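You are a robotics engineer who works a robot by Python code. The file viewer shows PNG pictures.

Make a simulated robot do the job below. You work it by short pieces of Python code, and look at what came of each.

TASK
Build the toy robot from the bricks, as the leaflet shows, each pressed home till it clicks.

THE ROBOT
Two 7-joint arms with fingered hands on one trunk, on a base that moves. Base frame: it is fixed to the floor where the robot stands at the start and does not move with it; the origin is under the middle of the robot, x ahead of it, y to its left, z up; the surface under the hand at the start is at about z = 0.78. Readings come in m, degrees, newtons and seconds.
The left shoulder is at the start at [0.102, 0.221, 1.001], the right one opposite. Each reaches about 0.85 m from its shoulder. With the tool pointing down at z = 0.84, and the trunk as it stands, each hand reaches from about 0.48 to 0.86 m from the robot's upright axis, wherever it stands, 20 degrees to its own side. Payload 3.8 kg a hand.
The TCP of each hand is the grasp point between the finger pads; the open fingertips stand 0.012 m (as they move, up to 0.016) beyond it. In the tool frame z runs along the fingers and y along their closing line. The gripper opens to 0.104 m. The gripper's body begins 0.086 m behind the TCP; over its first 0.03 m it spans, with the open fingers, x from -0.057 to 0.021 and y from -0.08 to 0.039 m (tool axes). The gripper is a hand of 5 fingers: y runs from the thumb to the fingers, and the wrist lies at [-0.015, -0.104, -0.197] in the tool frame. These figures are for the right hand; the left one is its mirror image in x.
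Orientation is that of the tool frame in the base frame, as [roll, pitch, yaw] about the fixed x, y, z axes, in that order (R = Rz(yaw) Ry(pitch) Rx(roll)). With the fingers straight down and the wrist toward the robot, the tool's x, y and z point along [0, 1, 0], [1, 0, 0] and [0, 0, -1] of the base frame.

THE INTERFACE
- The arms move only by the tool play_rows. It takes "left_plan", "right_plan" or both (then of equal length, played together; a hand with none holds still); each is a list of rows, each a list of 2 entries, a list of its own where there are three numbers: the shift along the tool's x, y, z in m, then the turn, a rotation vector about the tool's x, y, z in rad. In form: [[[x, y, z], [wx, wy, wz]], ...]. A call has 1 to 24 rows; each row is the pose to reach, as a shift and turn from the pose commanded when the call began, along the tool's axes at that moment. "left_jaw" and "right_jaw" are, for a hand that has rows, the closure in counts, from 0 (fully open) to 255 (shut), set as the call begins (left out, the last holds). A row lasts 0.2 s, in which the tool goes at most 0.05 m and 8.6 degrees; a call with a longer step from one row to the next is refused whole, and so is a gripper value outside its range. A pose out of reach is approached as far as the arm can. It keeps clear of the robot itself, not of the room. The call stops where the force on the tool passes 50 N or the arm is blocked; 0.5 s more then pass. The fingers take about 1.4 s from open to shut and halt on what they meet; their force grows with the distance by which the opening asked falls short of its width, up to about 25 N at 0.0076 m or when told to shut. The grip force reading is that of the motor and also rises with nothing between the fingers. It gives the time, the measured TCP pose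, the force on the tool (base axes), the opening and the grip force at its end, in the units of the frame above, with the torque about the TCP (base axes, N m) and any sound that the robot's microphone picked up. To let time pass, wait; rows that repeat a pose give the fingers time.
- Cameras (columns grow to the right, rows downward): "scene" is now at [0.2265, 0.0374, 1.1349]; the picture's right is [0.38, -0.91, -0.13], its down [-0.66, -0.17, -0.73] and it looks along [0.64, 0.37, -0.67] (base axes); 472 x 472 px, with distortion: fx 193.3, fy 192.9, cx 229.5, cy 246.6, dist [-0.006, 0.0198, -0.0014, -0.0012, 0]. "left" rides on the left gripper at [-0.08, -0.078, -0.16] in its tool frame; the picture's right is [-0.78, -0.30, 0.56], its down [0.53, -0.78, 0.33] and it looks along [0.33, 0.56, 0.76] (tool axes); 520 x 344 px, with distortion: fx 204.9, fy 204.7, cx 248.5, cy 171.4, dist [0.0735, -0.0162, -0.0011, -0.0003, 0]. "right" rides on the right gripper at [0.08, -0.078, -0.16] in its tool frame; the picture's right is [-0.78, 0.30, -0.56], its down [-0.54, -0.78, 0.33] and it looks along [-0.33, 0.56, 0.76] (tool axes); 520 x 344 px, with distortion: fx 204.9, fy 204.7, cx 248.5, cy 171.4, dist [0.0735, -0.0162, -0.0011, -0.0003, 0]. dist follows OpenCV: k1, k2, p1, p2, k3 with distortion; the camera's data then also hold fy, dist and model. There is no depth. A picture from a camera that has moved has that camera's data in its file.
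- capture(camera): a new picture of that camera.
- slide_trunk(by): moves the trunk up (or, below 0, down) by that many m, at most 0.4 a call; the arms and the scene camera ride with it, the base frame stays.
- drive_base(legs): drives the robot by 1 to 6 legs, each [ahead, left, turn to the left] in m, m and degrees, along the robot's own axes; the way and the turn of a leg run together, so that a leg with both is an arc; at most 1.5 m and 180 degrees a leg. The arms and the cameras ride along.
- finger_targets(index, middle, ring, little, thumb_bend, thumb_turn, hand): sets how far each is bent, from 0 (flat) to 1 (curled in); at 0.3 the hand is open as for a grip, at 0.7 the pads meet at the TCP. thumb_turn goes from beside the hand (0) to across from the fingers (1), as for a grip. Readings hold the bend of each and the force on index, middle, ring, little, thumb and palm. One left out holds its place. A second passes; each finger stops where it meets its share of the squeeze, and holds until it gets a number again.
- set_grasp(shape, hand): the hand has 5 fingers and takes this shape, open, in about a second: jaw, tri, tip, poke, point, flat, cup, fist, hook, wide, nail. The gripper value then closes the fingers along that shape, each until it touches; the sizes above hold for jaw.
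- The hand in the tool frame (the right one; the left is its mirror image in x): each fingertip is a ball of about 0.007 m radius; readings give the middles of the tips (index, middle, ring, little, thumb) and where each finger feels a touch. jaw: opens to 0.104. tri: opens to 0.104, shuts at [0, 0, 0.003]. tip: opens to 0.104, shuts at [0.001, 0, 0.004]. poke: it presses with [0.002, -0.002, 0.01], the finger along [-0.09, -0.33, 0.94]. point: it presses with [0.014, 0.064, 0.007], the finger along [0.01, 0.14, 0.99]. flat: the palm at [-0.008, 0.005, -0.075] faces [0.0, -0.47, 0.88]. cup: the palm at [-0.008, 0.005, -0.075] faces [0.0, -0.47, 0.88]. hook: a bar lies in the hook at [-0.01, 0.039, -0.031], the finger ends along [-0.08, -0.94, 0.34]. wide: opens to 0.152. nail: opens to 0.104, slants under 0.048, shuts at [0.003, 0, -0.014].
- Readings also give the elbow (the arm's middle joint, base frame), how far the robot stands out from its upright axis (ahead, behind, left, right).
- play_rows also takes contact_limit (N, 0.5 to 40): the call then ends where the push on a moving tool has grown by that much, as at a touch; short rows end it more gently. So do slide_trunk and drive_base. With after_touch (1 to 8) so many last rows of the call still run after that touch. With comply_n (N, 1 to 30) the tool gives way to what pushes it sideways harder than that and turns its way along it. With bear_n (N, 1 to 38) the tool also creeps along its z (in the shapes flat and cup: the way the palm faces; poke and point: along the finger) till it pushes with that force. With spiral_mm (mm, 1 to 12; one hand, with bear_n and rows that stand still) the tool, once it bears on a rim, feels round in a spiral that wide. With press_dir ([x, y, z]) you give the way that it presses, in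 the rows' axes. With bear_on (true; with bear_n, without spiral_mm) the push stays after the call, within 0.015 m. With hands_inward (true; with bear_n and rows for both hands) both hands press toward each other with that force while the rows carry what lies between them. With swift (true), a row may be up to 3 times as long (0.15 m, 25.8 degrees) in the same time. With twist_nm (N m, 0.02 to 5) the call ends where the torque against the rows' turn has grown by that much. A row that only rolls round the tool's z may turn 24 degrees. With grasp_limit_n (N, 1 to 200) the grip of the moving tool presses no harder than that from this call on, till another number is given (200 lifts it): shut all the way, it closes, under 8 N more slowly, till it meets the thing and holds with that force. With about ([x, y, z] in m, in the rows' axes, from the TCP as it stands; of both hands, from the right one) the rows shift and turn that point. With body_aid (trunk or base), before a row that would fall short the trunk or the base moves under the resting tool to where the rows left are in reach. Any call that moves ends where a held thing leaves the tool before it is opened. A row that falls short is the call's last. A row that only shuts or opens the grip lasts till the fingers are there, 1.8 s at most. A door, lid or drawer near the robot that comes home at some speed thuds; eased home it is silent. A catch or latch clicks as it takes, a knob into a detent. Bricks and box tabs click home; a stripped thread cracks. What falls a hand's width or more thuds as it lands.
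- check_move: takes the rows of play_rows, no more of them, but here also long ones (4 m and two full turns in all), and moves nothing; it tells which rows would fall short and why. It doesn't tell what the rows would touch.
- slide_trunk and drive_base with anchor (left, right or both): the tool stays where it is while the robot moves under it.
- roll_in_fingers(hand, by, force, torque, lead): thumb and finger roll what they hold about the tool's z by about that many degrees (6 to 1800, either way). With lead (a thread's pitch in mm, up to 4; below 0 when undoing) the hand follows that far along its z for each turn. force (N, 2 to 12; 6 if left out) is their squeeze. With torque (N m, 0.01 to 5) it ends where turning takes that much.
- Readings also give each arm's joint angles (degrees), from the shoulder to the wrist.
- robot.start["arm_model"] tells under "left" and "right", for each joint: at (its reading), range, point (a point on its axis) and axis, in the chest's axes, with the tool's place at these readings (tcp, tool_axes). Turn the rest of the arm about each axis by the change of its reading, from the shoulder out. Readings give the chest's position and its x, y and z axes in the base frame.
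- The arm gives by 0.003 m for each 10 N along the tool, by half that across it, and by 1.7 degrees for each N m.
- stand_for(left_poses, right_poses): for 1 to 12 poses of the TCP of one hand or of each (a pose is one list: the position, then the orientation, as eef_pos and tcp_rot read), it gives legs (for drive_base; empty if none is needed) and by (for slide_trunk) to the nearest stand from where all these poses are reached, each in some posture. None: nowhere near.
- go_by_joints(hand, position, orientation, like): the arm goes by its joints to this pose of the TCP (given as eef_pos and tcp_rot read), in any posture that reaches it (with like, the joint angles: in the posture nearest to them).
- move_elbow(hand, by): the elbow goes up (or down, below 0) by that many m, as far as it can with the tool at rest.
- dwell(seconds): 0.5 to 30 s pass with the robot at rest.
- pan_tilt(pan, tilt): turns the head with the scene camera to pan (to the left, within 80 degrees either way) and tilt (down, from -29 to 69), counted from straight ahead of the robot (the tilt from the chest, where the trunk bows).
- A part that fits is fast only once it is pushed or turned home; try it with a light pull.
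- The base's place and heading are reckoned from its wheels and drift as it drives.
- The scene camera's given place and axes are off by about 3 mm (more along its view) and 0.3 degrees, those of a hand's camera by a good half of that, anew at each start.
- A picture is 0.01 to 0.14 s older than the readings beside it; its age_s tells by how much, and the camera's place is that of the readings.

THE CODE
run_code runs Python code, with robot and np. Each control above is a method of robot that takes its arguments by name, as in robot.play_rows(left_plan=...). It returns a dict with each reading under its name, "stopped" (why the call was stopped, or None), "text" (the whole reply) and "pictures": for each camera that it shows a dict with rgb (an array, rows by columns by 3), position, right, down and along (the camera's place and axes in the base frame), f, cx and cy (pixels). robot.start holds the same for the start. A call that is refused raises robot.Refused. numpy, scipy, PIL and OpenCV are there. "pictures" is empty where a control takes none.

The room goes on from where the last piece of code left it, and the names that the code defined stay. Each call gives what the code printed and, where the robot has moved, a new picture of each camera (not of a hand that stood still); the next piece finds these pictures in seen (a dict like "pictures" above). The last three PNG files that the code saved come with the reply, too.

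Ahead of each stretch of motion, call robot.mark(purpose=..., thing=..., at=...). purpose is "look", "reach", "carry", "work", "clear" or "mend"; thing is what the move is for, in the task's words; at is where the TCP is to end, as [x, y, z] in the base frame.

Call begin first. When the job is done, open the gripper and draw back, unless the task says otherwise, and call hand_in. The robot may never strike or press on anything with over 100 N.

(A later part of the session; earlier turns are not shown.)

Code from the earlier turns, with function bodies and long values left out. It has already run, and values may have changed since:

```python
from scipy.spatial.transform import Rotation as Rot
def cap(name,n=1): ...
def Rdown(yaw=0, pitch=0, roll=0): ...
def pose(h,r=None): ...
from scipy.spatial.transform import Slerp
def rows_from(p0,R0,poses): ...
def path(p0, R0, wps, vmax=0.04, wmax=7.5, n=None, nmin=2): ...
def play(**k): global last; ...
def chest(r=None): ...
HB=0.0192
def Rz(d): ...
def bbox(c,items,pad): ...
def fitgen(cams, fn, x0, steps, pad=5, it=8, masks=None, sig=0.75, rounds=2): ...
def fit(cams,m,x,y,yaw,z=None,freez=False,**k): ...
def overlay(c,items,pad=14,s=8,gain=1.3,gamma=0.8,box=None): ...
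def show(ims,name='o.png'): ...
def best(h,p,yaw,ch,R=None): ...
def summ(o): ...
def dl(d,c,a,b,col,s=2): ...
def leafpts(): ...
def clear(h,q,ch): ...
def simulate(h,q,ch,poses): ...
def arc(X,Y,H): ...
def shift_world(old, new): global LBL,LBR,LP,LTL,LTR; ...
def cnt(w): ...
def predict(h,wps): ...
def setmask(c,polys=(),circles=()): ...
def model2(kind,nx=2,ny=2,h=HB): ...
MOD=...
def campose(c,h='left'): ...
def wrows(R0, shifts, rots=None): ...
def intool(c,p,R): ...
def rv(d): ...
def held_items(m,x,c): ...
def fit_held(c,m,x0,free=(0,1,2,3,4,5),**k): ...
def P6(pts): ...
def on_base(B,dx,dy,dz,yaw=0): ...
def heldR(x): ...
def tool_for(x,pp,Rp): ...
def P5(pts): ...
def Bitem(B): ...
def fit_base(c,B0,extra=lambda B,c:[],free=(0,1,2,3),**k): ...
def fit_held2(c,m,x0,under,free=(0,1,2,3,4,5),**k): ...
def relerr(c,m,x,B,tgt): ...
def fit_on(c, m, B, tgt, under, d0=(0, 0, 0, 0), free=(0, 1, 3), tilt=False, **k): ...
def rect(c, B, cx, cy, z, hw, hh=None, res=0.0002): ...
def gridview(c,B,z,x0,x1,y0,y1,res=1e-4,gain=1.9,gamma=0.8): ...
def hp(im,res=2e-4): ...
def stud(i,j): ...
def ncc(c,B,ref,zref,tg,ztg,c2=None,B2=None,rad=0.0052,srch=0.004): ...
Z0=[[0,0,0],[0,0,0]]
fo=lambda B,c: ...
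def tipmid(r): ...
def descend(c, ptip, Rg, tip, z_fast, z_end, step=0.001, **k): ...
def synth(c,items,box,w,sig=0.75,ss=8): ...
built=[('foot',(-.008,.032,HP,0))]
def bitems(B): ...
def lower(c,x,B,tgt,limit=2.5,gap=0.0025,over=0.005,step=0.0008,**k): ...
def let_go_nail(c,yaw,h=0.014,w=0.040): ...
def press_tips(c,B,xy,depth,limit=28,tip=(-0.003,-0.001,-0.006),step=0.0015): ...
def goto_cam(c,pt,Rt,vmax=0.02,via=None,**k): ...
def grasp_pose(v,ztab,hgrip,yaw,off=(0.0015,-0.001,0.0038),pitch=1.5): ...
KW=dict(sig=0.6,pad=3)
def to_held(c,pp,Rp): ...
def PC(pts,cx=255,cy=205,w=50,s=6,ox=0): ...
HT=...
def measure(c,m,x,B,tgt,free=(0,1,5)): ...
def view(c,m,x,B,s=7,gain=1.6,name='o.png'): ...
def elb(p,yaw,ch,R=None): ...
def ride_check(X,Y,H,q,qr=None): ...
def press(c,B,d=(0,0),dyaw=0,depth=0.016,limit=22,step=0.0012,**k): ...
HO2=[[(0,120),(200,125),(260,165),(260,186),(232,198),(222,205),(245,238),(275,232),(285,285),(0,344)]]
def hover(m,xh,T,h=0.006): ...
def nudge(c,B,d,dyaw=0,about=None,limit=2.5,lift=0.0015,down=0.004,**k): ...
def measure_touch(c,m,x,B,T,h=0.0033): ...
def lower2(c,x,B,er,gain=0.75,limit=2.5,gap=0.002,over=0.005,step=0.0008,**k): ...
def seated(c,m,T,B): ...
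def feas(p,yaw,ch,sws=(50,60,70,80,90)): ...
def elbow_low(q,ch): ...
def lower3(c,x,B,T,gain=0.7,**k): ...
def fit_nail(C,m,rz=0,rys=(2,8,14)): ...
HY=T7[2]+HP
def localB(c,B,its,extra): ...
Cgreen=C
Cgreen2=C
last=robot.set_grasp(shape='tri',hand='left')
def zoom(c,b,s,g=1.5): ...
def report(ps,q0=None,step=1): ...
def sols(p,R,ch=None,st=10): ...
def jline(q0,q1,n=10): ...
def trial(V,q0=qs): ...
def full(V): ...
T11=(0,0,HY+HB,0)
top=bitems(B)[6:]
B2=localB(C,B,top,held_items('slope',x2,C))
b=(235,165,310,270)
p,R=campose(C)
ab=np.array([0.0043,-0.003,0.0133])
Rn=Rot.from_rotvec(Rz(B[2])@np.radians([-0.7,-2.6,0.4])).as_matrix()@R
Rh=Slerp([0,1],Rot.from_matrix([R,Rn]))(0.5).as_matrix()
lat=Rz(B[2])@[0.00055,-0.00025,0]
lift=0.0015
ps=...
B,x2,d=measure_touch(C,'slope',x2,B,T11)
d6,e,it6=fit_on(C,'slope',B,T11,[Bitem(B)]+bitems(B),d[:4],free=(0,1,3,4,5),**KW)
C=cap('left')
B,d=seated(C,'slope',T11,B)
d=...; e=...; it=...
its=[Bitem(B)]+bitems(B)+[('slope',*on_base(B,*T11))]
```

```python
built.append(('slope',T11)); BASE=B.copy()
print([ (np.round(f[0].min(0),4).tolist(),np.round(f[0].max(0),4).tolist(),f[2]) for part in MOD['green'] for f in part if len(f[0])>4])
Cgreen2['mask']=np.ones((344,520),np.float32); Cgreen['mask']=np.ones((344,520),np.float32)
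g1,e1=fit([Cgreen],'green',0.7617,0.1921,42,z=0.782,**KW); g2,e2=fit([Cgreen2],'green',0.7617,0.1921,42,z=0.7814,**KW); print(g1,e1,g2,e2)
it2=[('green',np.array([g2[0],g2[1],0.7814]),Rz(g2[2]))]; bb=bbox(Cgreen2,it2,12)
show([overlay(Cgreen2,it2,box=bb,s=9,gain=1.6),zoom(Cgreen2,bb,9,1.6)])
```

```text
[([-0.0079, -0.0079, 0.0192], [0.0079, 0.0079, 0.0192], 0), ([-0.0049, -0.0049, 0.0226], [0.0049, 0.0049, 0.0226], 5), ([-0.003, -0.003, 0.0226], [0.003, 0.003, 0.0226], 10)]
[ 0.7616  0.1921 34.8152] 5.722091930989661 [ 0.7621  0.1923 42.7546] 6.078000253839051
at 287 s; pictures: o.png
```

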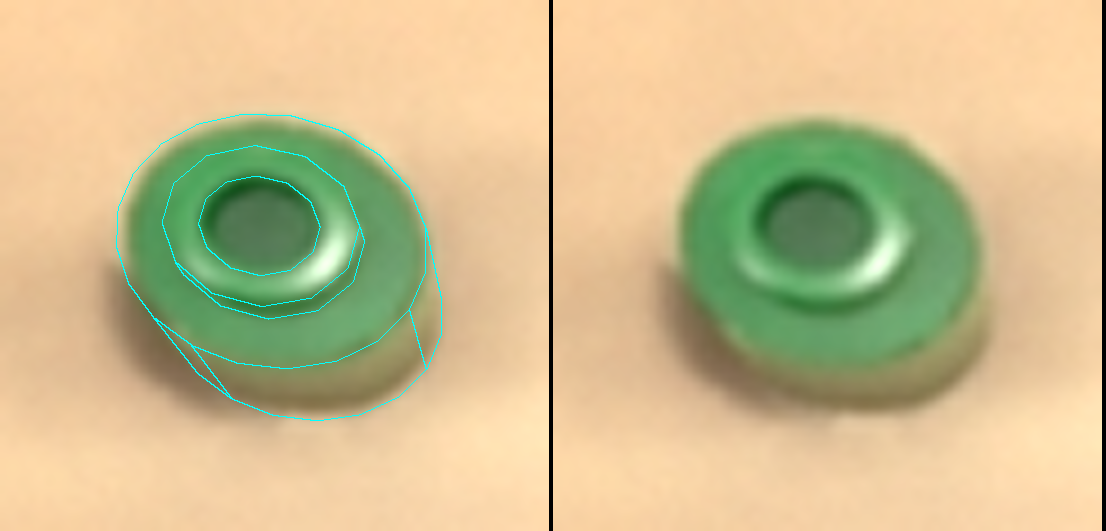

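```python
import copy
G0=copy.deepcopy(MOD['green'])
def green_model(rad):
    m=copy.deepcopy(G0)
    m[0]=[(f[0]*[rad/0.0079,rad/0.0079,1],f[1],f[2]) for f in m[0]]; MOD['green']=m
for rad in (0.0073,0.0075,0.0077,0.0079):
    green_model(rad); print(rad,[ (np.round(a,4).tolist(),round(e,2)) for a,e in (fit([Cgreen],'green',0.7617,0.1921,42,z=0.782,**KW),fit([Cgreen2],'green',0.7617,0.1921,42,z=0.7814,**KW))])
g=np.array([0.7615,0.1925])
for yaw in (-45,-60,-75):
    print(yaw); sols(np.r_[g,0.798],Rdown(yaw,1.5),st=20)
```

```text
0.0073 [([0.7618, 0.1919, 37.0288], np.float64(6.02)), ([0.7622, 0.1921, 31.4114], np.float64(5.99))]
0.0075 [([0.7618, 0.192, 39.5408], np.float64(5.62)), ([0.7621, 0.1921, 38.5024], np.float64(5.5))]
0.0077 [([0.7617, 0.192, 38.2871], np.float64(5.55)), ([0.762, 0.1922, 36.9359], np.float64(5.55))]
0.0079 [([0.7616, 0.1921, 34.8152], np.float64(5.72)), ([0.7621, 0.1923, 42.7546], np.float64(6.08))]
-45
  sw 20 [  13   22   41  138   59 -110  -23] low -0.107 [ 93 125 155 158 203 167 102 169]
  sw 20 [  13   22   41  138 -121  110  157] low -0.107 [ 93 125 155 158 203 167 102 169]
  sw 40 [ -2  36  44 138  70 -94 -15] low -0.063 [ 93 138 168 235 203 167 102 169]
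  sw 40 [  -2   36   44  138 -110   94  165] low -0.063 [ 93 138 168 235 203 167 102 169]
  sw 60 [-21  50  52 138  79 -77 -10] low 0.015 [ 93 138 168 303 203 167 102 169]
  sw 60 [ -21   50   52  138 -101   77  170] low 0.015 [ 93 138 168 303 203 167 102 169]
  sw 60 [ 159  130 -128  138   79  -77  -10] low 0.015 [ 93 138 168 303 203 167 102 169]
  sw 60 [ 159  130 -128  138 -101   77  170] low 0.015 [ 93 138 168 303 203 167 102 169]
  sw 80 [-51  59  72 138  87 -59  -8] low 0.118 [ 93 138 168 350 203 167 102 169]
  sw 80 [ 129  121 -108  138   87  -59   -8] low 0.118 [ 93 138 168 350 203 167 102 169]
  sw 100 [ 90 120 -80 138  98 -42  -9] low 0.213 [ 93 138 168 371 203 167 102 169]
  sw 120 [ 57 127 -57 138 115 -25 -18] low 0.291 [ 93 138 168 362 203 167 102 169]
  sw 120 [ 57 127 -57 138 -65  24 162] low 0.291 [ 93 138 168 362 203 167 102 169]
  sw 140 [ 35 140 -45 138 -14  12 118] low 0.359 [ 93 138 168 328 203 167 102 169]
-60
  sw 40 [  1  39  42 132  79 -97 -28] low -0.058 [ 93 138 168 236 224 180 131 169]
  sw 40 [   1   39   42  132 -101   97  152] low -0.058 [ 93 138 168 236 224 180 131 169]
  sw 60 [-18  52  50 132  89 -80 -26] low 0.018 [ 93 138 168 301 224 180 131 169]
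  sw 60 [-18  52  50 132 -91  80 154] low 0.018 [ 93 138 168 301 224 180 131 169]
  sw 60 [ 162  128 -130  132   89  -80  -26] low 0.018 [ 93 138 168 301 224 180 131 169]
  sw 60 [ 162  128 -130  132  -91   80  154] low 0.018 [ 93 138 168 301 224 180 131 169]
  sw 80 [-49  62  70 132 100 -62 -28] low 0.119 [ 93 138 168 347 224 180 131 169]
  sw 80 [-49  62  70 132 -80  62 152] low 0.119 [ 93 138 168 347 224 180 131 169]
  sw 80 [ 131  118 -110  132  100  -62  -28] low 0.119 [ 93 138 168 347 224 180 131 169]
  sw 80 [ 131  118 -110  132  -80   62  152] low 0.119 [ 93 138 168 347 224 180 131 169]
  sw 100 [ 89 117 -78 132 113 -46 -34] low 0.212 [ 93 138 168 365 224 180 131 169]
  sw 100 [ 89 117 -78 132 -67  46 146] low 0.212 [ 93 138 168 365 224 180 131 169]
  sw 120 [ 54 125 -54 132 136 -31 -49] low 0.287 [ 93 138 168 355 224 180 131 169]
  sw 120 [ 54 125 -54 132 -44  31 131] low 0.287 [ 93 138 168 355 224 180 131 169]
  sw 140 [ 32 137 -44 132  -4  24  96] low 0.354 [ 93 138 168 321 224 180 131 169]
-75
  sw 40 [   6   42   39  126   86 -102  -40] low -0.052 [ 93 138 168 237 240 187 161 169]
  sw 40 [  6  42  39 126 -94 102 140] low -0.052 [ 93 138 168 237 240 187 161 169]
  sw 60 [-13  56  46 126  97 -85 -41] low 0.022 [ 93 138 168 298 240 187 161 169]
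  sw 60 [-13  56  46 126 -83  85 139] low 0.022 [ 93 138 168 298 240 187 161 169]
  sw 60 [ 167  124 -134  126   97  -85  -41] low 0.022 [ 93 138 168 298 240 187 161 169]
  sw 60 [ 167  124 -134  126  -83   85  139] low 0.022 [ 93 138 168 298 240 187 161 169]
  sw 80 [-45  66  67 126 109 -68 -45] low 0.12 [ 93 138 168 340 240 187 161 169]
  sw 80 [-45  66  67 126 -71  68 135] low 0.12 [ 93 138 168 340 240 187 161 169]
  sw 80 [ 135  114 -113  126  109  -68  -45] low 0.12 [ 93 138 168 340 240 187 161 169]
  sw 80 [ 135  114 -113  126  -71   68  135] low 0.12 [ 93 138 168 340 240 187 160 169]
  sw 100 [ 86 112 -75 126 124 -53 -53] low 0.21 [ 93 138 168 357 240 187 161 169]
  sw 100 [ 86 112 -75 126 -56  53 127] low 0.21 [ 93 138 168 357 240 187 160 169]
  sw 120 [ 49 121 -49 126 146 -41 -69] low 0.282 [ 93 138 168 345 240 187 161 169]
  sw 120 [ 49 121 -49 126 -34  41 111] low 0.282 [ 93 138 168 345 240 187 160 169]
  sw 140 [ 28 135 -40 126  -3  36  85] low 0.347 [ 93 138 168 311 238 187 161 169]
at 287 s; pictures: none, as the robot has not moved
```

```python
green_model(0.0076)
p0,R0=pose('left'); ch=chest(); print(p0)
pgt,_=on_base(BASE,0.008,-0.008,0.1152+0.0173,0); print(pgt)
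def to_green(yaw):
    wps=[(p0+[0,0,0.012],R0),(p0+[-0.002,0.001,0.034],R0),(np.array([0.885,0.15,0.935]),Rdown(35,1.5)),(np.array([0.80,0.19,0.89]),Rdown(yaw+20,1.5)),(np.r_[g,0.832],Rdown(yaw,1.5))]
    return path(p0,R0,wps,vmax=0.04,wmax=7.8)
for yaw in (-45,-60):
    ps=to_green(yaw); print(yaw,len(ps))
    qe=report(ps+[(np.r_[g,0.798],Rdown(yaw,1.5))],step=2)
    print(robot.check_move(left_plan=rows_from(p0,R0,(ps+[(np.r_[g,0.798],Rdown(yaw,1.5))])[-24:]))['text'][:200])
    ps2=path(np.r_[g,0.798],Rdown(yaw,1.5),[(np.r_[g,0.83],Rdown(yaw,1.5)),(np.array([0.89,0.135,0.935]),Rdown(-20,1.5)),(pgt+[0,0,0.012],Rdown(-5,1.5))],vmax=0.03)
    print('carry'); report(ps2,q0=qe,step=3)
```

```text
[0.9443 0.1136 0.8886]
[0.9502 0.1008 0.9149]
-45 24
[0.944 0.114 0.897] [ 138   40 -120   81   86 -112  139] True sw 112 low 0.266 [ 93 125 155 142 171 217 238 226]
[0.938 0.117 0.926] [ 141   41 -119   82   87 -114  136] True sw 111 low 0.276 [ 93 129 159 149 175 212 237 215]
[0.926 0.124 0.931] [ 144   46 -119   91   84 -112  130] True sw 109 low 0.279 [ 93 135 165 171 171 191 213 203]
[0.912 0.134 0.934] [ 148   54 -120  101   79 -108  118] True sw 106 low 0.275 [ 93 138 168 202 161 159 179 189]
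[0.896 0.144 0.935] [ 152   63 -120  111   74 -103  104] True sw 102 low 0.262 [ 93 138 168 234 148 128 148 177]
[0.88  0.153 0.935] [ 156   71 -120  119   71  -99   91] True sw 96 low 0.24 [ 93 138 168 263 138 110 130 168]
[0.864 0.163 0.931] [ 158   81 -120  125   69  -94   77] True sw 90 low 0.209 [ 93 138 168 288 133 103 120 162]
[0.847 0.173 0.923] [ 160   91 -119  130   69  -90   62] True sw 82 low 0.171 [ 93 138 168 307 138 108 100 159]
[0.828 0.182 0.911] [ 160  101 -118  133   71  -86   45] True sw 75 low 0.131 [ 93 138 168 318 152 122  73 157]
[0.809 0.189 0.897] [ 160  109 -118  135   76  -83   28] True sw 69 low 0.096 [ 93 138 168 321 169 136  64 156]
[0.787 0.191 0.874] [ 159  117 -118  137   81  -80   11] True sw 65 low 0.067 [ 93 138 168 319 184 146  74 157]
[0.765 0.192 0.837] [ 156  124 -120  138   84  -78   -5] True sw 63 low 0.043 [ 93 138 168 316 197 157  95 161]
[0.762 0.192 0.798] [ 153  128 -125  138   81  -73   -9] True sw 64 low 0.034 [ 93 138 168 315 203 167 102 169]
every row is in reach
left fingertips at the last pose, as now bent (base frame): [[0.765, 0.175, 0.794], [0.778, 0.187, 0.795], [0.773, 0.216, 0.863], [0.781, 0.225, 0.867], [0.744, 0.209, 0.794]]
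carry
[0.762 0.192 0.805] [ 154  128 -124  138   82  -74   -9] True sw 64 low 0.036 [ 93 138 168 315 202 165 101 169]
[0.779 0.185 0.872] [ 160  117 -118  135   87  -80    1] True sw 64 low 0.064 [ 93 138 168 318 191 148  84 152]
[0.853 0.153 0.926] [ 163   94 -122  123   84  -75   24] True sw 78 low 0.157 [ 93 138 168 311 183 150  85 167]
[0.925 0.115 0.933] [ 158   73 -125  111   80  -69   46] True sw 95 low 0.235 [ 93 138 168 269 185 159 156 212]
[0.95  0.101 0.927] [ 155   66 -126  106   78  -68   55] True sw 101 low 0.254 [ 93 138 168 247 185 166 181 231]
-60 27
[0.944 0.114 0.897] [ 138   40 -120   81   86 -112  139] True sw 112 low 0.266 [ 93 125 155 142 171 217 238 226]
[0.938 0.117 0.926] [ 141   41 -119   82   87 -114  136] True sw 111 low 0.276 [ 93 129 159 149 175 212 237 216]
[0.927 0.124 0.931] [ 144   46 -119   90   84 -113  130] True sw 110 low 0.279 [ 93 134 164 170 172 192 214 203]
[0.912 0.134 0.934] [ 148   53 -120  101   79 -109  119] True sw 107 low 0.276 [ 93 138 168 200 162 161 181 189]
[0.897 0.143 0.935] [ 152   62 -120  111   74 -104  105] True sw 102 low 0.263 [ 93 138 168 232 149 130 150 178]
[0.882 0.152 0.935] [ 155   70 -120  118   71  -99   92] True sw 97 low 0.243 [ 93 138 168 259 139 112 132 169]
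[0.869 0.159 0.933] [ 158   78 -120  123   69  -95   79] True sw 91 low 0.217 [ 93 138 168 283 136 106 124 164]
[0.857 0.167 0.929] [ 159   87 -119  127   69  -90   65] True sw 85 low 0.186 [ 93 138 168 301 140 110 111 162]
[0.844 0.175 0.922] [ 160   95 -119  130   72  -85   49] True sw 78 low 0.153 [ 93 138 168 313 153 123  88 162]
[0.83  0.182 0.913] [ 160  102 -118  131   76  -82   33] True sw 73 low 0.124 [ 93 138 168 319 171 139  75 163]
[0.815 0.187 0.902] [ 161  108 -118  131   83  -80   17] True sw 68 low 0.099 [ 93 138 168 320 189 152  77 163]
[0.798 0.19  0.888] [ 160  113 -118  131   89  -79    1] True sw 65 low 0.081 [ 93 138 168 320 204 160  92 162]
[0.774 0.192 0.854] [ 159  119 -120  131   94  -79  -15] True sw 64 low 0.059 [ 93 138 168 318 214 166 115 164]
[0.762 0.192 0.832] [ 157  122 -122  132   95  -79  -23] True sw 64 low 0.049 [ 93 138 168 316 219 170 128 166]
[0.762 0.192 0.798] [ 155  125 -126  132   92  -75  -26] True sw 65 low 0.043 [ 93 138 168 315 224 180 131 169]
every row is in reach
left fingertips at the last pose, as now bent (base frame): [[0.76, 0.174, 0.794], [0.775, 0.182, 0.795], [0.778, 0.212, 0.863], [0.789, 0.218, 0.867], [0.748, 0.213, 0.794]]
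carry
[0.762 0.192 0.805] [ 156  124 -125  132   92  -76  -26] True sw 65 low 0.044 [ 93 138 168 316 222 178 130 169]
[0.779 0.185 0.872] [ 160  115 -119  130   96  -80  -13] True sw 65 low 0.071 [ 93 138 168 319 210 158 108 156]
[0.853 0.153 0.926] [ 162   94 -121  123   87  -74   20] True sw 77 low 0.156 [ 93 138 168 312 189 154  87 169]
[0.925 0.115 0.933] [ 157   73 -125  111   79  -70   47] True sw 95 low 0.235 [ 93 138 168 269 184 158 156 212]
[0.95  0.101 0.927] [ 154   66 -125  106   78  -69   55] True sw 100 low 0.253 [ 93 138 168 247 185 166 181 231]
at 287 s; pictures: scene
```

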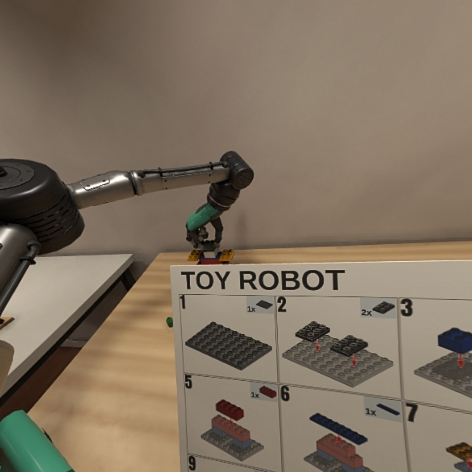

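```python
wps=[(p0+[0,0,0.010],R0),(p0+[-0.001,0.0005,0.036],R0),(np.array([0.885,0.15,0.937]),Rdown(35,1.5)),(np.array([0.802,0.195,0.89]),Rdown(-27,1.5)),(np.r_[g,0.832],Rdown(-45,1.5))]
ps=[(p0+[0,0,0.0015],R0),(p0+[0,0,0.002],R0)]+path(p0+[0,0,0.002],R0,wps,vmax=0.04,wmax=7.8,n=22)
q=[(p0,R0)]+ps; print(max(np.linalg.norm(q[i+1][0]-q[i][0]) for i in range(24)),max(np.degrees(Rot.from_matrix(q[i+1][1]@q[i][1].T).magnitude()) for i in range(24)),[np.round(a[0],3).tolist() for a in ps[:6]])
rr=robot.check_move(left_plan=rows_from(p0,R0,ps)); print(rr['text'][:60])
if 'every row' in rr['text']:
    robot.mark(purpose='reach',thing='green 1x1 round brick',at=[float(g[0]),float(g[1]),0.797])
    r=play(left_plan=rows_from(p0,R0,ps),left_jaw=cnt(0.048))
    C=cap('left'); setmask(C,HO2)
    w,e=fit([C],'green',*g,40,z=0.7815,freez=True,**KW); print(w,e)
    w2,e=fit([C],'green',*g,40,z=0.7815,**KW); print(w2,e,campose(C)[0],elbow_low(np.array(last['left_joint angles']),chest()))
    show([overlay(C,[('green',np.array([w2[0],w2[1],0.7815]),Rz(w2[2]))],s=10,pad=18,gain=1.6)])
```

```text
0.027676768776015492 9.160254902954785 [[0.944, 0.114, 0.89], [0.944, 0.114, 0.891], [0.944, 0.114, 0.9], [0.943, 0.114, 0.925], [0.94, 0.116, 0.929], [0.934, 0.12, 0.931]]
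every row is in reach
left fingertips at the last pose, as n
Traceback (most recent call last):
  File "code157", line 7, in <module>
    r=play(left_plan=rows_from(p0,R0,ps),left_jaw=cnt(0.048))
  File "code6", line 44, in play
    r=robot.play_rows(**k); last=r
Refused: row 9 steps farther than a row can; nothing moved
at 287 s; pictures: scene
```

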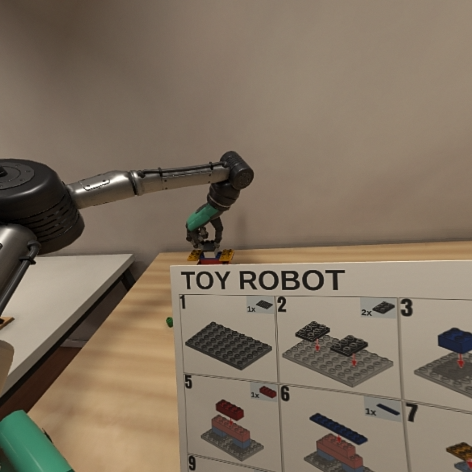

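```python
pu=p0+[0,0,0.034]
ps=[(p0+[0,0,0.0015],R0),(p0+[0,0,0.003],R0),(p0+[0,0,0.012],R0),(p0+[0,0,0.026],R0)]+path(pu,R0,[(np.array([0.89,0.147,0.937]),Rdown(38,1.5)),(np.array([0.803,0.195,0.893]),Rdown(-22,1.5)),(np.r_[g,0.832],Rdown(-45,1.5))],vmax=0.04,wmax=7.5,n=20)
q=[(p0,R0)]+ps; mx=max(np.degrees(Rot.from_matrix(q[i+1][1]@q[i][1].T).magnitude()) for i in range(24)); print(max(np.linalg.norm(q[i+1][0]-q[i][0]) for i in range(24)),mx,[np.round(a[0],3).tolist() for a in ps[:7]])
Q=simulate('left',last['left_joint angles'],chest(),ps); print((np.min([clear('left',a,chest()) for a,_ in Q],0)*1000).round())
rr=robot.check_move(left_plan=rows_from(p0,R0,ps)); print(rr['text'][:60])
if 'every row' in rr['text'] and mx<8.55:
    r=play(left_plan=rows_from(p0,R0,ps),left_jaw=cnt(0.048))
    C=cap('left'); setmask(C,HO2)
    w,e=fit([C],'green',*g,40,z=0.7815,freez=True,**KW); print(w,e)
    w2,e=fit([C],'green',*g,40,z=0.7815,**KW); print(w2,e,campose(C)[0],elbow_low(np.array(last['left_joint angles']),chest()))
    show([overlay(C,[('green',np.array([w2[0],w2[1],0.7815]),Rz(w2[2]))],s=10,pad=18,gain=1.6)])
```

```text
0.025133212303004072 7.371807886947292 [[0.944, 0.114, 0.89], [0.944, 0.114, 0.892], [0.944, 0.114, 0.901], [0.944, 0.114, 0.915], [0.943, 0.115, 0.924], [0.937, 0.118, 0.927], [0.93, 0.123, 0.931]]
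[ 93. 125. 155. 142. 135. 105.  68. 159.]
every row is in reach
left fingertips at the last pose, as n
t 292.5 stopped: None
left [0.7599, 0.1931, 0.8306] [178.9, 0.5, 45.0] F [0.4, -1.4, -0.2] T [0.01, -0.01, -0.06] open 0.048 grip 0.1 ff [0.0, 0.0, 0.0, 0.1, 0.0, 0.1]
  joints [143.5, 122.1, -111.6, 138.0, 89.1, -71.2, -6.5] elbow [0.4342, 0.4488, 0.9202]
  >> left joints allow a turn about the tool's z of: [190.0, -10.0]
[ 0.7619  0.1928 50.5926  0.7823] 3.5156145156495637
[ 0.7624  0.1928 49.3593] 3.526437241272447 [0.7595 0.1927 0.8325] 0.07920491044351574
at 292 s; pictures: scene, left, o.png
```

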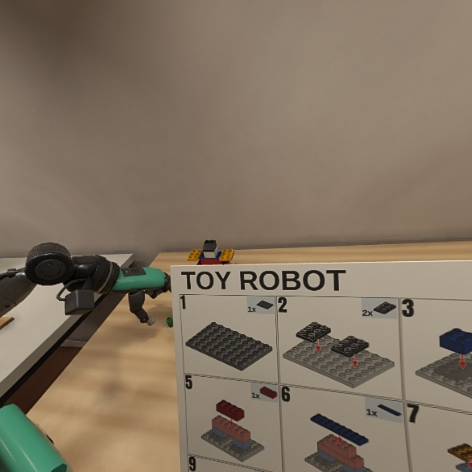

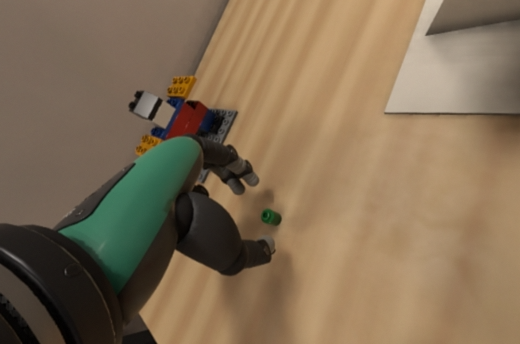

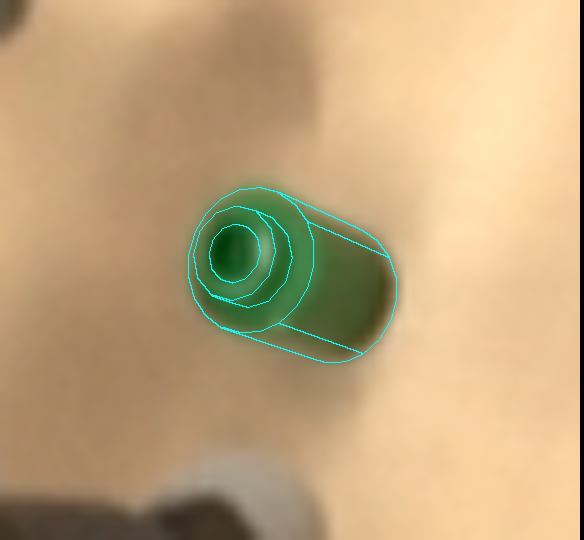

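```python
Bf,e=fit_base(C,BASE,lambda B,c:bitems(B),**KW); print(Bf,e)
its=[Bitem(Bf)]+bitems(Bf); bb=(120,65,245,175)
show([overlay(C,its,box=bb,s=6,gain=1.5),zoom(C,bb,6,1.5)],'a.png')
pg,Rg=grasp_pose(w2,0.7815,0.012,-45,off=(0.0005,0.0003,0.0038)); print(pg)
r=goto_cam(C,pg,Rg,vmax=0.008,left_jaw=cnt(0.030))
C=cap('left'); setmask(C,HT)
w4,e=fit([C],'green',*w2,z=0.7815,freez=True,**KW); print(w4,e)
w5,e=fit([C],'green',*w2,z=0.7815,**KW); print(w5,e)
p,R=campose(C); print(p,'base in tool',R.T@(np.array([w4[0],w4[1],w4[3]])-p)*1000,R.T@(np.array([w5[0],w5[1],0.7815])-p)*1000, last['left_fingertips'])
show([overlay(C,[('green',np.array([w5[0],w5[1],0.7815]),Rz(w5[2]))],s=9,pad=26,gain=1.8)])
```

```text
[ 0.9435  0.1122 -5.2677  0.7816] 6.02250898490812
[0.7617 0.1927 0.7973]
t 294.1 stopped: None
left [0.7624, 0.1934, 0.797] [178.7, 0.1, 45.4] F [0.3, 1.0, -0.1] T [0.01, 0.01, -0.03] open 0.0278 grip 0.1 ff [0.0, 0.0, 0.0, 0.0, 0.0, 0.0]
  joints [141.3, 124.1, -116.6, 138.3, 84.3, -66.1, -7.9] elbow [0.4229, 0.4508, 0.9172]
  >> left joints allow a turn about the tool's z of: [190.0, -10.0]
[ 0.7656  0.1911 59.1879  0.7787] 4.9152135767392915
[ 0.7638  0.1911 58.8795] 4.9349247598405395
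[0.7613 0.1922 0.7985] base in tool [ 2.2874  3.2393 19.8625] [ 1.0233  2.0818 17.0436] [[-0.009, 0.0194, 0.003], [0.0089, 0.0199, 0.0026], [0.0249, -0.007, -0.0561], [0.0355, -0.0078, -0.0631], [0.0007, -0.0182, 0.0025]]
at 294 s; pictures: scene, left, a.png, o.png
```

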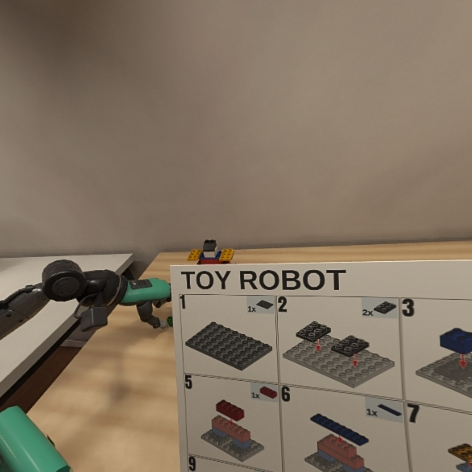

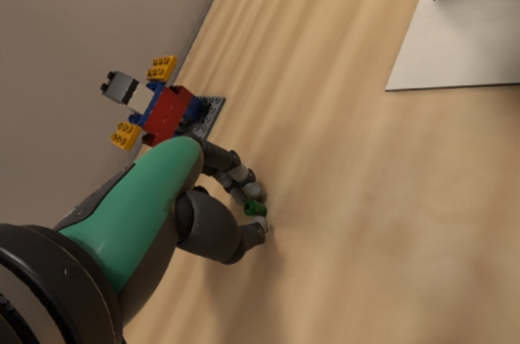

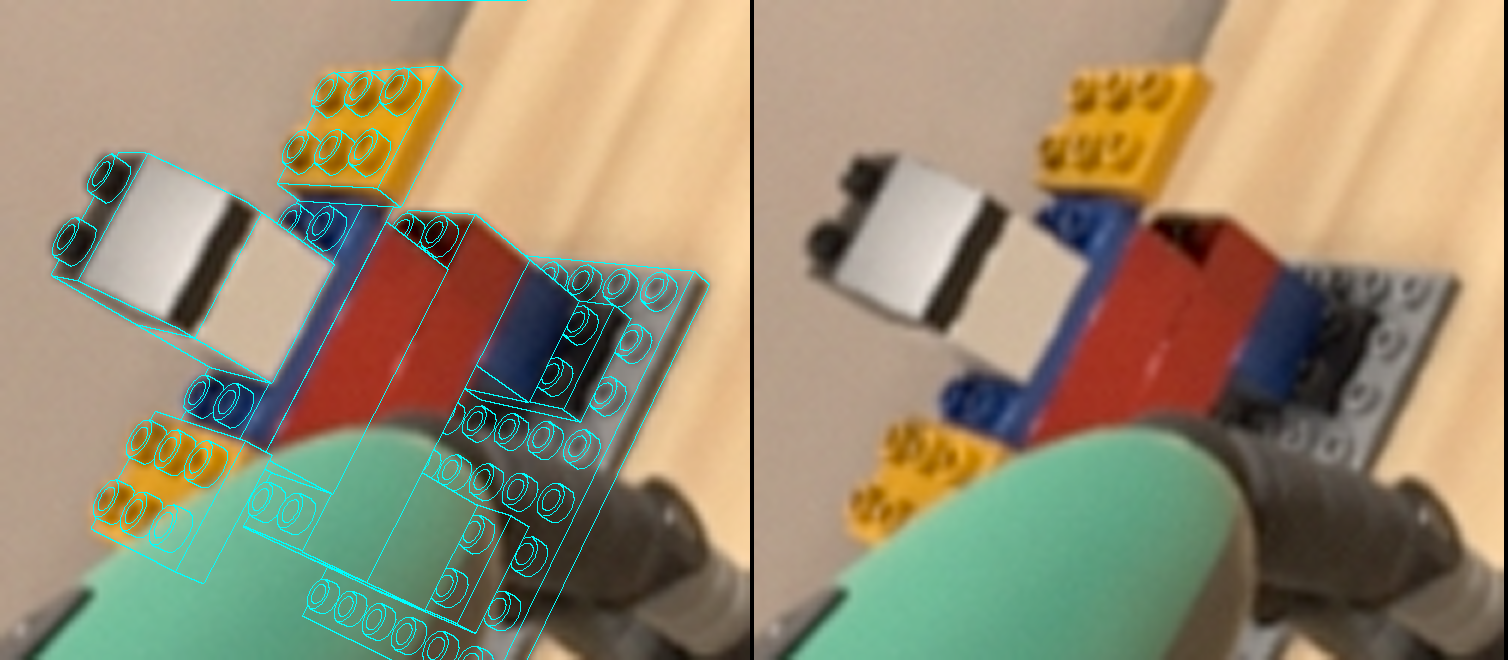

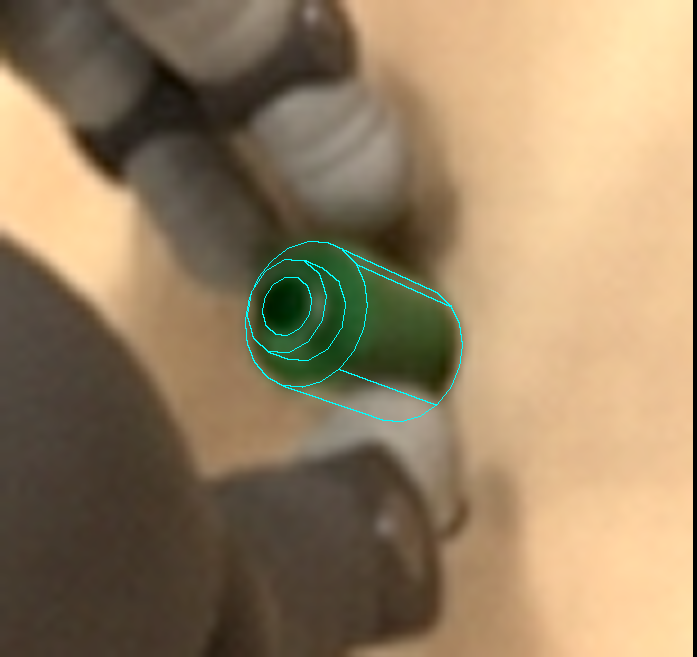

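```python
Cpre=C
r=play(left_plan=[Z0],left_jaw=255,grasp_limit_n=8)
C=cap('left'); setmask(C,HT)
x0=to_held(C,np.array([w5[0],w5[1],0.7815]),Rz(w5[2])); x0[:3]=[0.0005,0.001,0.0168]; print(x0)
xh,e=fit_held(C,'green',x0,free=(0,1),it=10,**KW); print(xh*[1000,1000,1000,1,1,1],e)
x6,e=fit_held(C,'green',xh,free=(0,1,3,4),it=10,**KW); print(x6*[1000,1000,1000,1,1,1],e)
bb=(225,180,290,245)
show([overlay(C,held_items('green',xh,C),box=bb,s=10,gain=2,gamma=0.7),zoom(C,bb,10,2.2)]); print(HT, last['left_fingertips'])
```

```text
t 295.4 stopped: None
left [0.7625, 0.1933, 0.7967] [178.7, 0.1, 45.4] F [1.5, 0.0, 0.1] T [0.02, 0.02, -0.02] open 0.0077 grip 5.4 ff [2.2, 3.0, 0.1, 0.1, 4.8, 0.0]
  joints [141.3, 124.1, -116.6, 138.3, 84.2, -66.1, -7.9] elbow [0.4229, 0.4508, 0.9172]
  >> left_mean force: [0.0, -0.1, 0.22]
  >> left_touch: [[-0.0043, 0.006, 0.0044], [0.0046, 0.0061, 0.0042], -, -, [0.0005, -0.0068, 0.003]]
  >> right_mean force: [-0.08, 0.12, 0.14]
  >> left joints allow a turn about the tool's z of: [190.0, -10.0]
[  0.0005   0.001    0.0168   1.3576   0.0692 -13.6338]
[  0.1003  -0.1483  16.8      1.3576   0.0692 -13.6338] 6.361934393934858
[ -0.7519   1.3169  16.8     -3.7048  -5.0404 -13.6338] 5.58434722356489
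[[(205.0, 195.0), (221.0, 203.33333333333334), (232.66666666666666, 213.33333333333334), (240.16666666666666, 225.0), (242.33333333333334, 228.66666666666669), (251.83333333333334, 227.0), (259.3333333333333, 222.5), (267.6666666666667, 223.0), (272.6666666666667, 230.0), (271.8333333333333, 241.66666666666669), (254.33333333333334, 255.0), (254.33333333333334, 271.6666666666667), (187.66666666666666, 271.6666666666667)], [(205.0, 155.0), (242.66666666666666, 155.0), (256.8333333333333, 175.0), (261.3333333333333, 188.33333333333334), (258.5, 188.83333333333334), (235.16666666666666, 202.83333333333334), (221.0, 188.33333333333334), (205.0, 176.66666666666666)], [(0, 130), (200, 130), (215, 200), (245, 240), (245, 290), (0, 344)]] [[-0.0094, 0.01, 0.0045], [0.0087, 0.0111, 0.0039], [0.0251, -0.007, -0.0572], [0.0355, -0.0078, -0.0631], [-0.0003, -0.0128, 0.0033]]
at 295 s; pictures: scene, left, o.png
```

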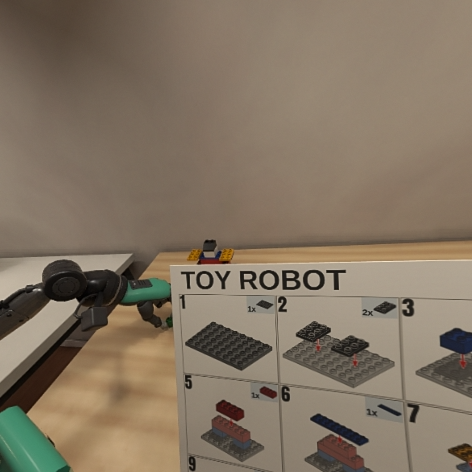

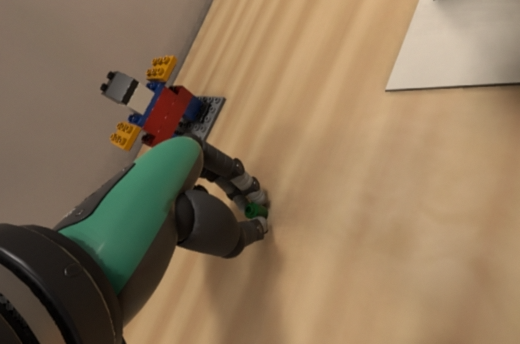

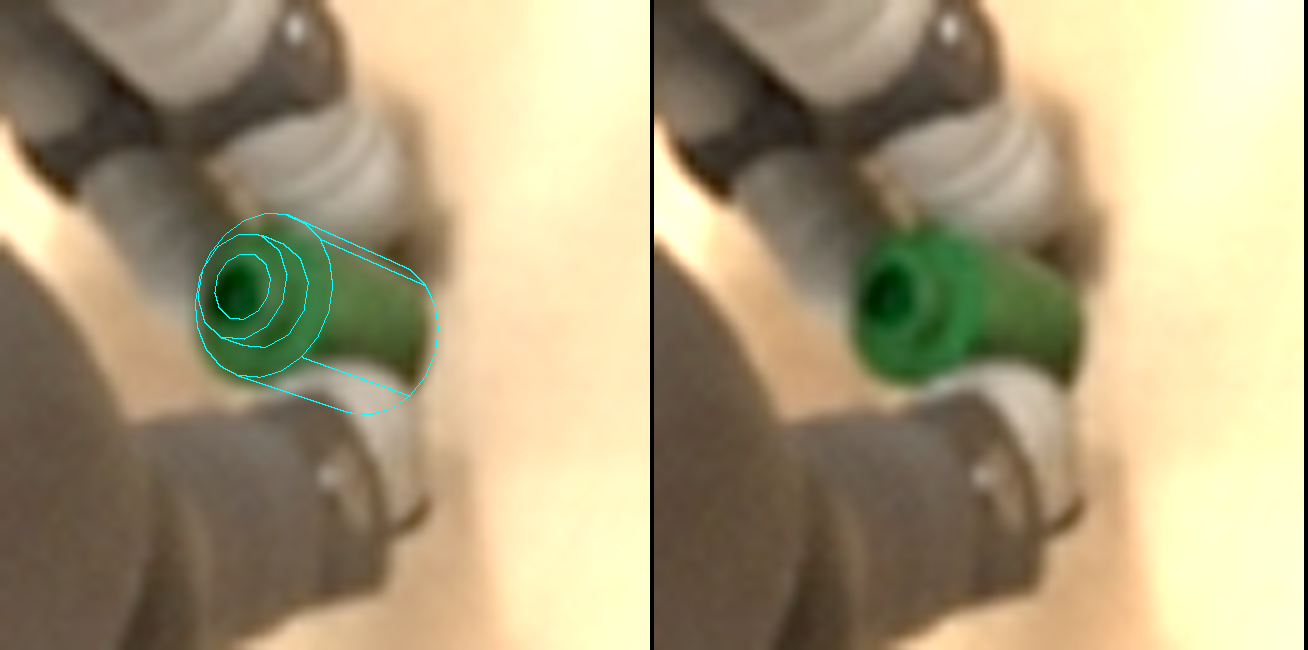

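```python
T12=(0.008,-0.008,HY+2*HB,90); BASE=np.array([0.9432,0.1108,-5.0,0.7817])
xh=np.array([-0.0003,0.0003,0.0168,0,-1,0])
pt,Rt=hover('green',xh,T12,0.009); print(pt,np.degrees(np.arctan2(Rt[1,1],Rt[0,1])))
p,R=campose(C)
via=[(p+[0.002,0,0.03],R),(np.array([0.82,0.168,0.905]),Rdown(-34,1.2)),(np.array([0.905,0.125,0.942]),Rdown(-15,0.5))]
ps=path(p,R,via+[(pt,Rt)],vmax=0.03); print(len(ps))
report(ps,step=3)
rr=robot.check_move(left_plan=rows_from(p,R,ps)); print(rr['text'][:60])
if 'every row' in rr['text']:
    robot.mark(purpose='carry',thing='green 1x1 round brick',at=[float(pt[0]),float(pt[1]),float(pt[2]-0.012)])
    r=play(left_plan=rows_from(p,R,ps))
    C=cap('left')
    HG=HT[2:]+[[(225+a/10,180+b_/10) for a,b_ in ((270,385),(325,352),(385,352),(425,385),(440,450),(440,540),(380,610),(60,610),(60,415),(245,398))]]
    setmask(C,HG+HT[:2])
    B,e=fit_base(C,BASE,lambda B,c:bitems(B)+held_items('green',xh,c),**KW); print(B,e)
    its=[Bitem(B)]+bitems(B)+held_items('green',xh,C); bb=(225,180,315,270)
    show([overlay(C,its,box=bb,s=8,gain=1.8,gamma=0.7),zoom(C,bb,8,2.0)])
```

```text
[0.9502 0.1022 0.9261] -4.999999999999998
11
[0.762 0.192 0.806] [ 142  124 -116  138   85  -67   -8] True sw 72 low 0.077 [ 91 136 166 335 201 164 100 169]
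[0.795 0.179 0.884] [ 147  110 -108  133   89  -74    6] True sw 72 low 0.108 [ 91 136 166 330 188 147  76 153]
[0.869 0.144 0.934] [ 148   89 -108  121   83  -75   30] True sw 81 low 0.177 [ 91 136 166 303 183 152  99 175]
[0.943 0.106 0.93 ] [ 144   69 -111  106   76  -75   51] True sw 93 low 0.231 [ 91 136 166 249 187 168 179 227]
[0.95  0.102 0.926] [ 143   68 -112  105   75  -74   52] True sw 95 low 0.234 [ 91 136 166 243 187 170 185 233]
every row is in reach
left fingertips at the last pose, as n
t 298.0 stopped: None
left [0.9507, 0.1041, 0.9251] [-180.0, -1.0, 85.0] F [-0.4, 0.4, -0.2] T [-0.04, -0.01, 0.02] open 0.009 grip 8.2 ff [3.3, 5.0, 0.0, 0.0, 7.4, 0.1]
  joints [144.0, 68.0, -112.3, 104.7, 75.8, -74.2, 52.1] elbow [0.6395, 0.3762, 1.0743]
  >> left_touch: [[-0.0044, 0.0055, 0.004], [0.0061, 0.0064, 0.004], -, -, [-0.0002, -0.0075, 0.0036]]
  >> left joints allow a turn about the tool's z of: [130.0, -120.0]
[ 0.9415  0.1136 -5.1462  0.7817] 4.679947661044009
at 298 s; pictures: scene, left, o.png
```

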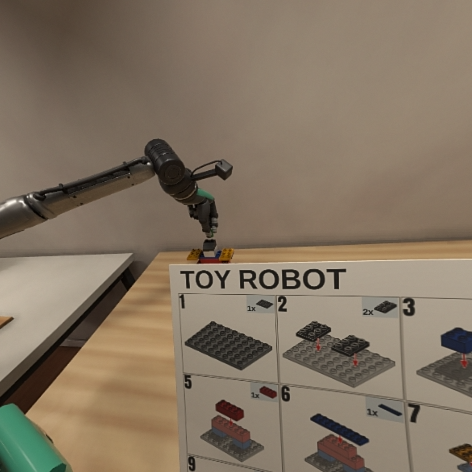

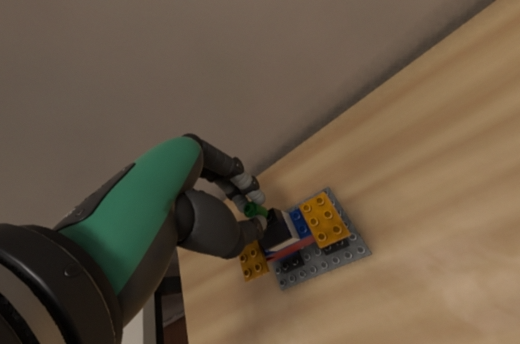

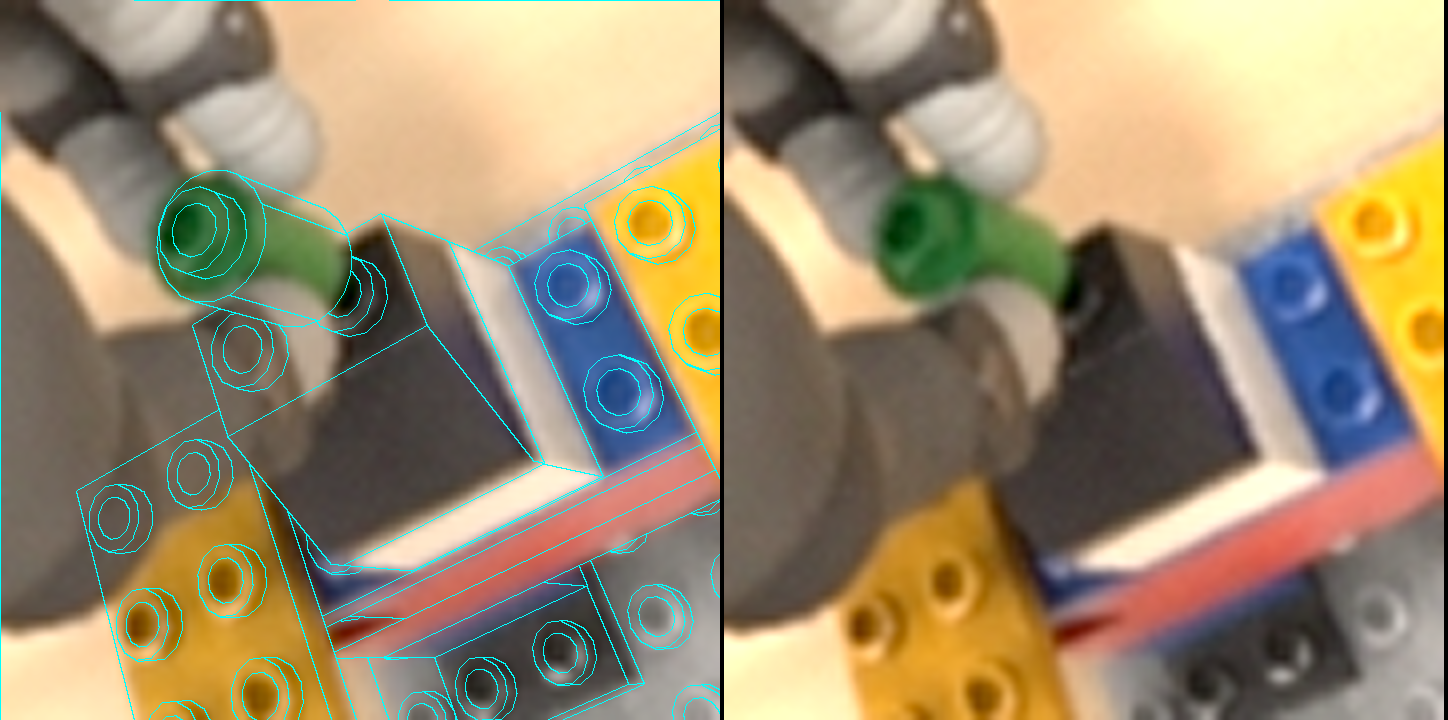

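```python
def gpic(c):
    f=c['f32']; gn=f[...,1]-0.46*f[...,0]-0.555*f[...,2]; c2=dict(c); im=np.clip(gn*3+30,0,255)
    c2['f32']=np.dstack([im]*3).astype(np.float32); c2['rgb']=c2['f32'].astype(np.uint8); return c2
def thumbpoly(pts,o=(225,180),s=8): return [(o[0]+a/s,o[1]+b_/s) for a,b_ in pts]
HG=[thumbpoly(((205,310),(235,285),(275,270),(315,278),(340,305),(348,360),(325,430),(290,485),(60,600),(60,320),(170,315)))]+HT[2:]
print(KW)
Cg_=gpic(C); setmask(Cg_,HG)
for fr in ((0,1),(0,1,3,4)):
    x,e=fit_held(Cg_,'green',xh,free=fr,it=12,**KW); print(fr,x*[1000,1000,1000,1,1,1],round(e,2),relerr(C,'green',x,B,T12))
bb=(235,190,280,235)
show([overlay(Cg_,held_items('green',x,C),box=bb,s=14,gain=1.0,gamma=1),overlay(C,held_items('green',x,C),box=bb,s=14,gain=2.0,gamma=0.7)])
```

```text
{'sig': 0.6, 'pad': 3}
(0, 1) [ 0.8723  0.6248 16.8     0.     -1.      0.    ] 4.17 (array([ 2.507 ,  1.0421, 12.582 ]), array([-0.1165,  0.0373,  0.1264]))
(0, 1, 3, 4) [ 1.0077 -0.3147 16.8     3.6045 -0.7596  0.    ] 4.08 (array([ 1.5672,  1.1754, 12.5824]), array([ 3.4881, -0.1988,  0.1569]))
at 298 s; pictures: o.png
```

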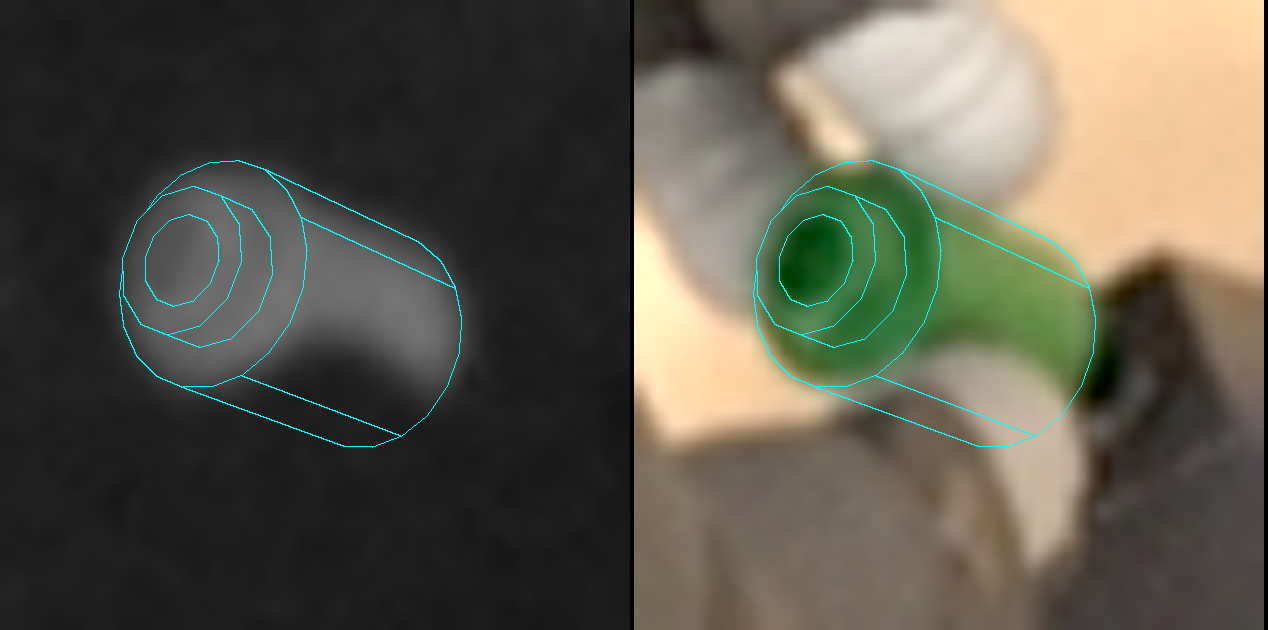

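```python
Cp=gpic(Cpre); HGp=[[(225+a/9*1.0+0,0) for a in ()]]
setmask(Cp,[[(a,b_+2.0) for a,b_ in HG[0]]]+HT[2:])
xp=to_held(Cpre,np.array([w5[0],w5[1],0.7815]),Rz(w5[2])); xp[2]=0.0168; xp[5]=0; print(xp)
for fr in ((0,1),(0,1,3,4)):
    xq,e=fit_held(Cp,'green',xp,free=fr,it=12,**KW); print('table',fr,xq*[1000,1000,1000,1,1,1],round(e,2))
res=[]
for rx in (-3,0,3,6):
    row=[]
    for ry in (-4,-1,2):
        xx=xh.copy(); xx[:2]=[0.0009,0.0006-rx*0.00026]; xx[3:5]=[rx,ry]
        xx,e=fit_held(Cg_,'green',xx,free=(0,1),it=8,**KW); row.append((np.round(xx[:2]*1000,1).tolist(),round(float(e),2)))
    print(rx,row)
Cc=dict(C); setmask(Cc,HG)
for fr in ((0,1),(0,1,3,4)):
    xc,e=fit_held2(Cc,'green',x,[Bitem(B)]+bitems(B),free=fr,it=12,**KW); print('colour',fr,xc*[1000,1000,1000,1,1,1],round(e,2))
show([overlay(Cp,held_items('green',xq,Cpre),box=bb,s=14,gain=1.0,gamma=1),overlay(Cpre,held_items('green',xq,Cpre),box=bb,s=14,gain=2.0,gamma=0.7)])
```

```text
[0.001  0.0021 0.0168 1.3851 0.0858 0.    ]
table (0, 1) [ 0.5182  1.6051 16.8     1.3851  0.0858  0.    ] 3.96
table (0, 1, 3, 4) [ 1.7337  3.2012 16.8    -4.395   5.2316  0.    ] 3.76
-3 [([0.2, 1.5], 4.62), ([0.7, 1.3], 4.33), ([1.2, 1.0], 4.33)]
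0 [([0.2, 0.6], 4.41), ([0.9, 0.6], 4.17), ([1.3, 0.4], 4.23)]
3 [([0.2, -0.1], 4.2), ([1.0, -0.1], 4.09), ([1.5, -0.3], 4.23)]
6 [([0.3, -0.9], 3.95), ([0.9, -1.0], 4.1), ([1.6, -1.0], 4.31)]
colour (0, 1) [ 1.0186 -0.2557 16.8     3.6045 -0.7596  0.    ] 5.44
colour (0, 1, 3, 4) [ 0.8135 -1.1519 16.8     7.161  -1.9948  0.    ] 5.37
at 298 s; pictures: o.png
```

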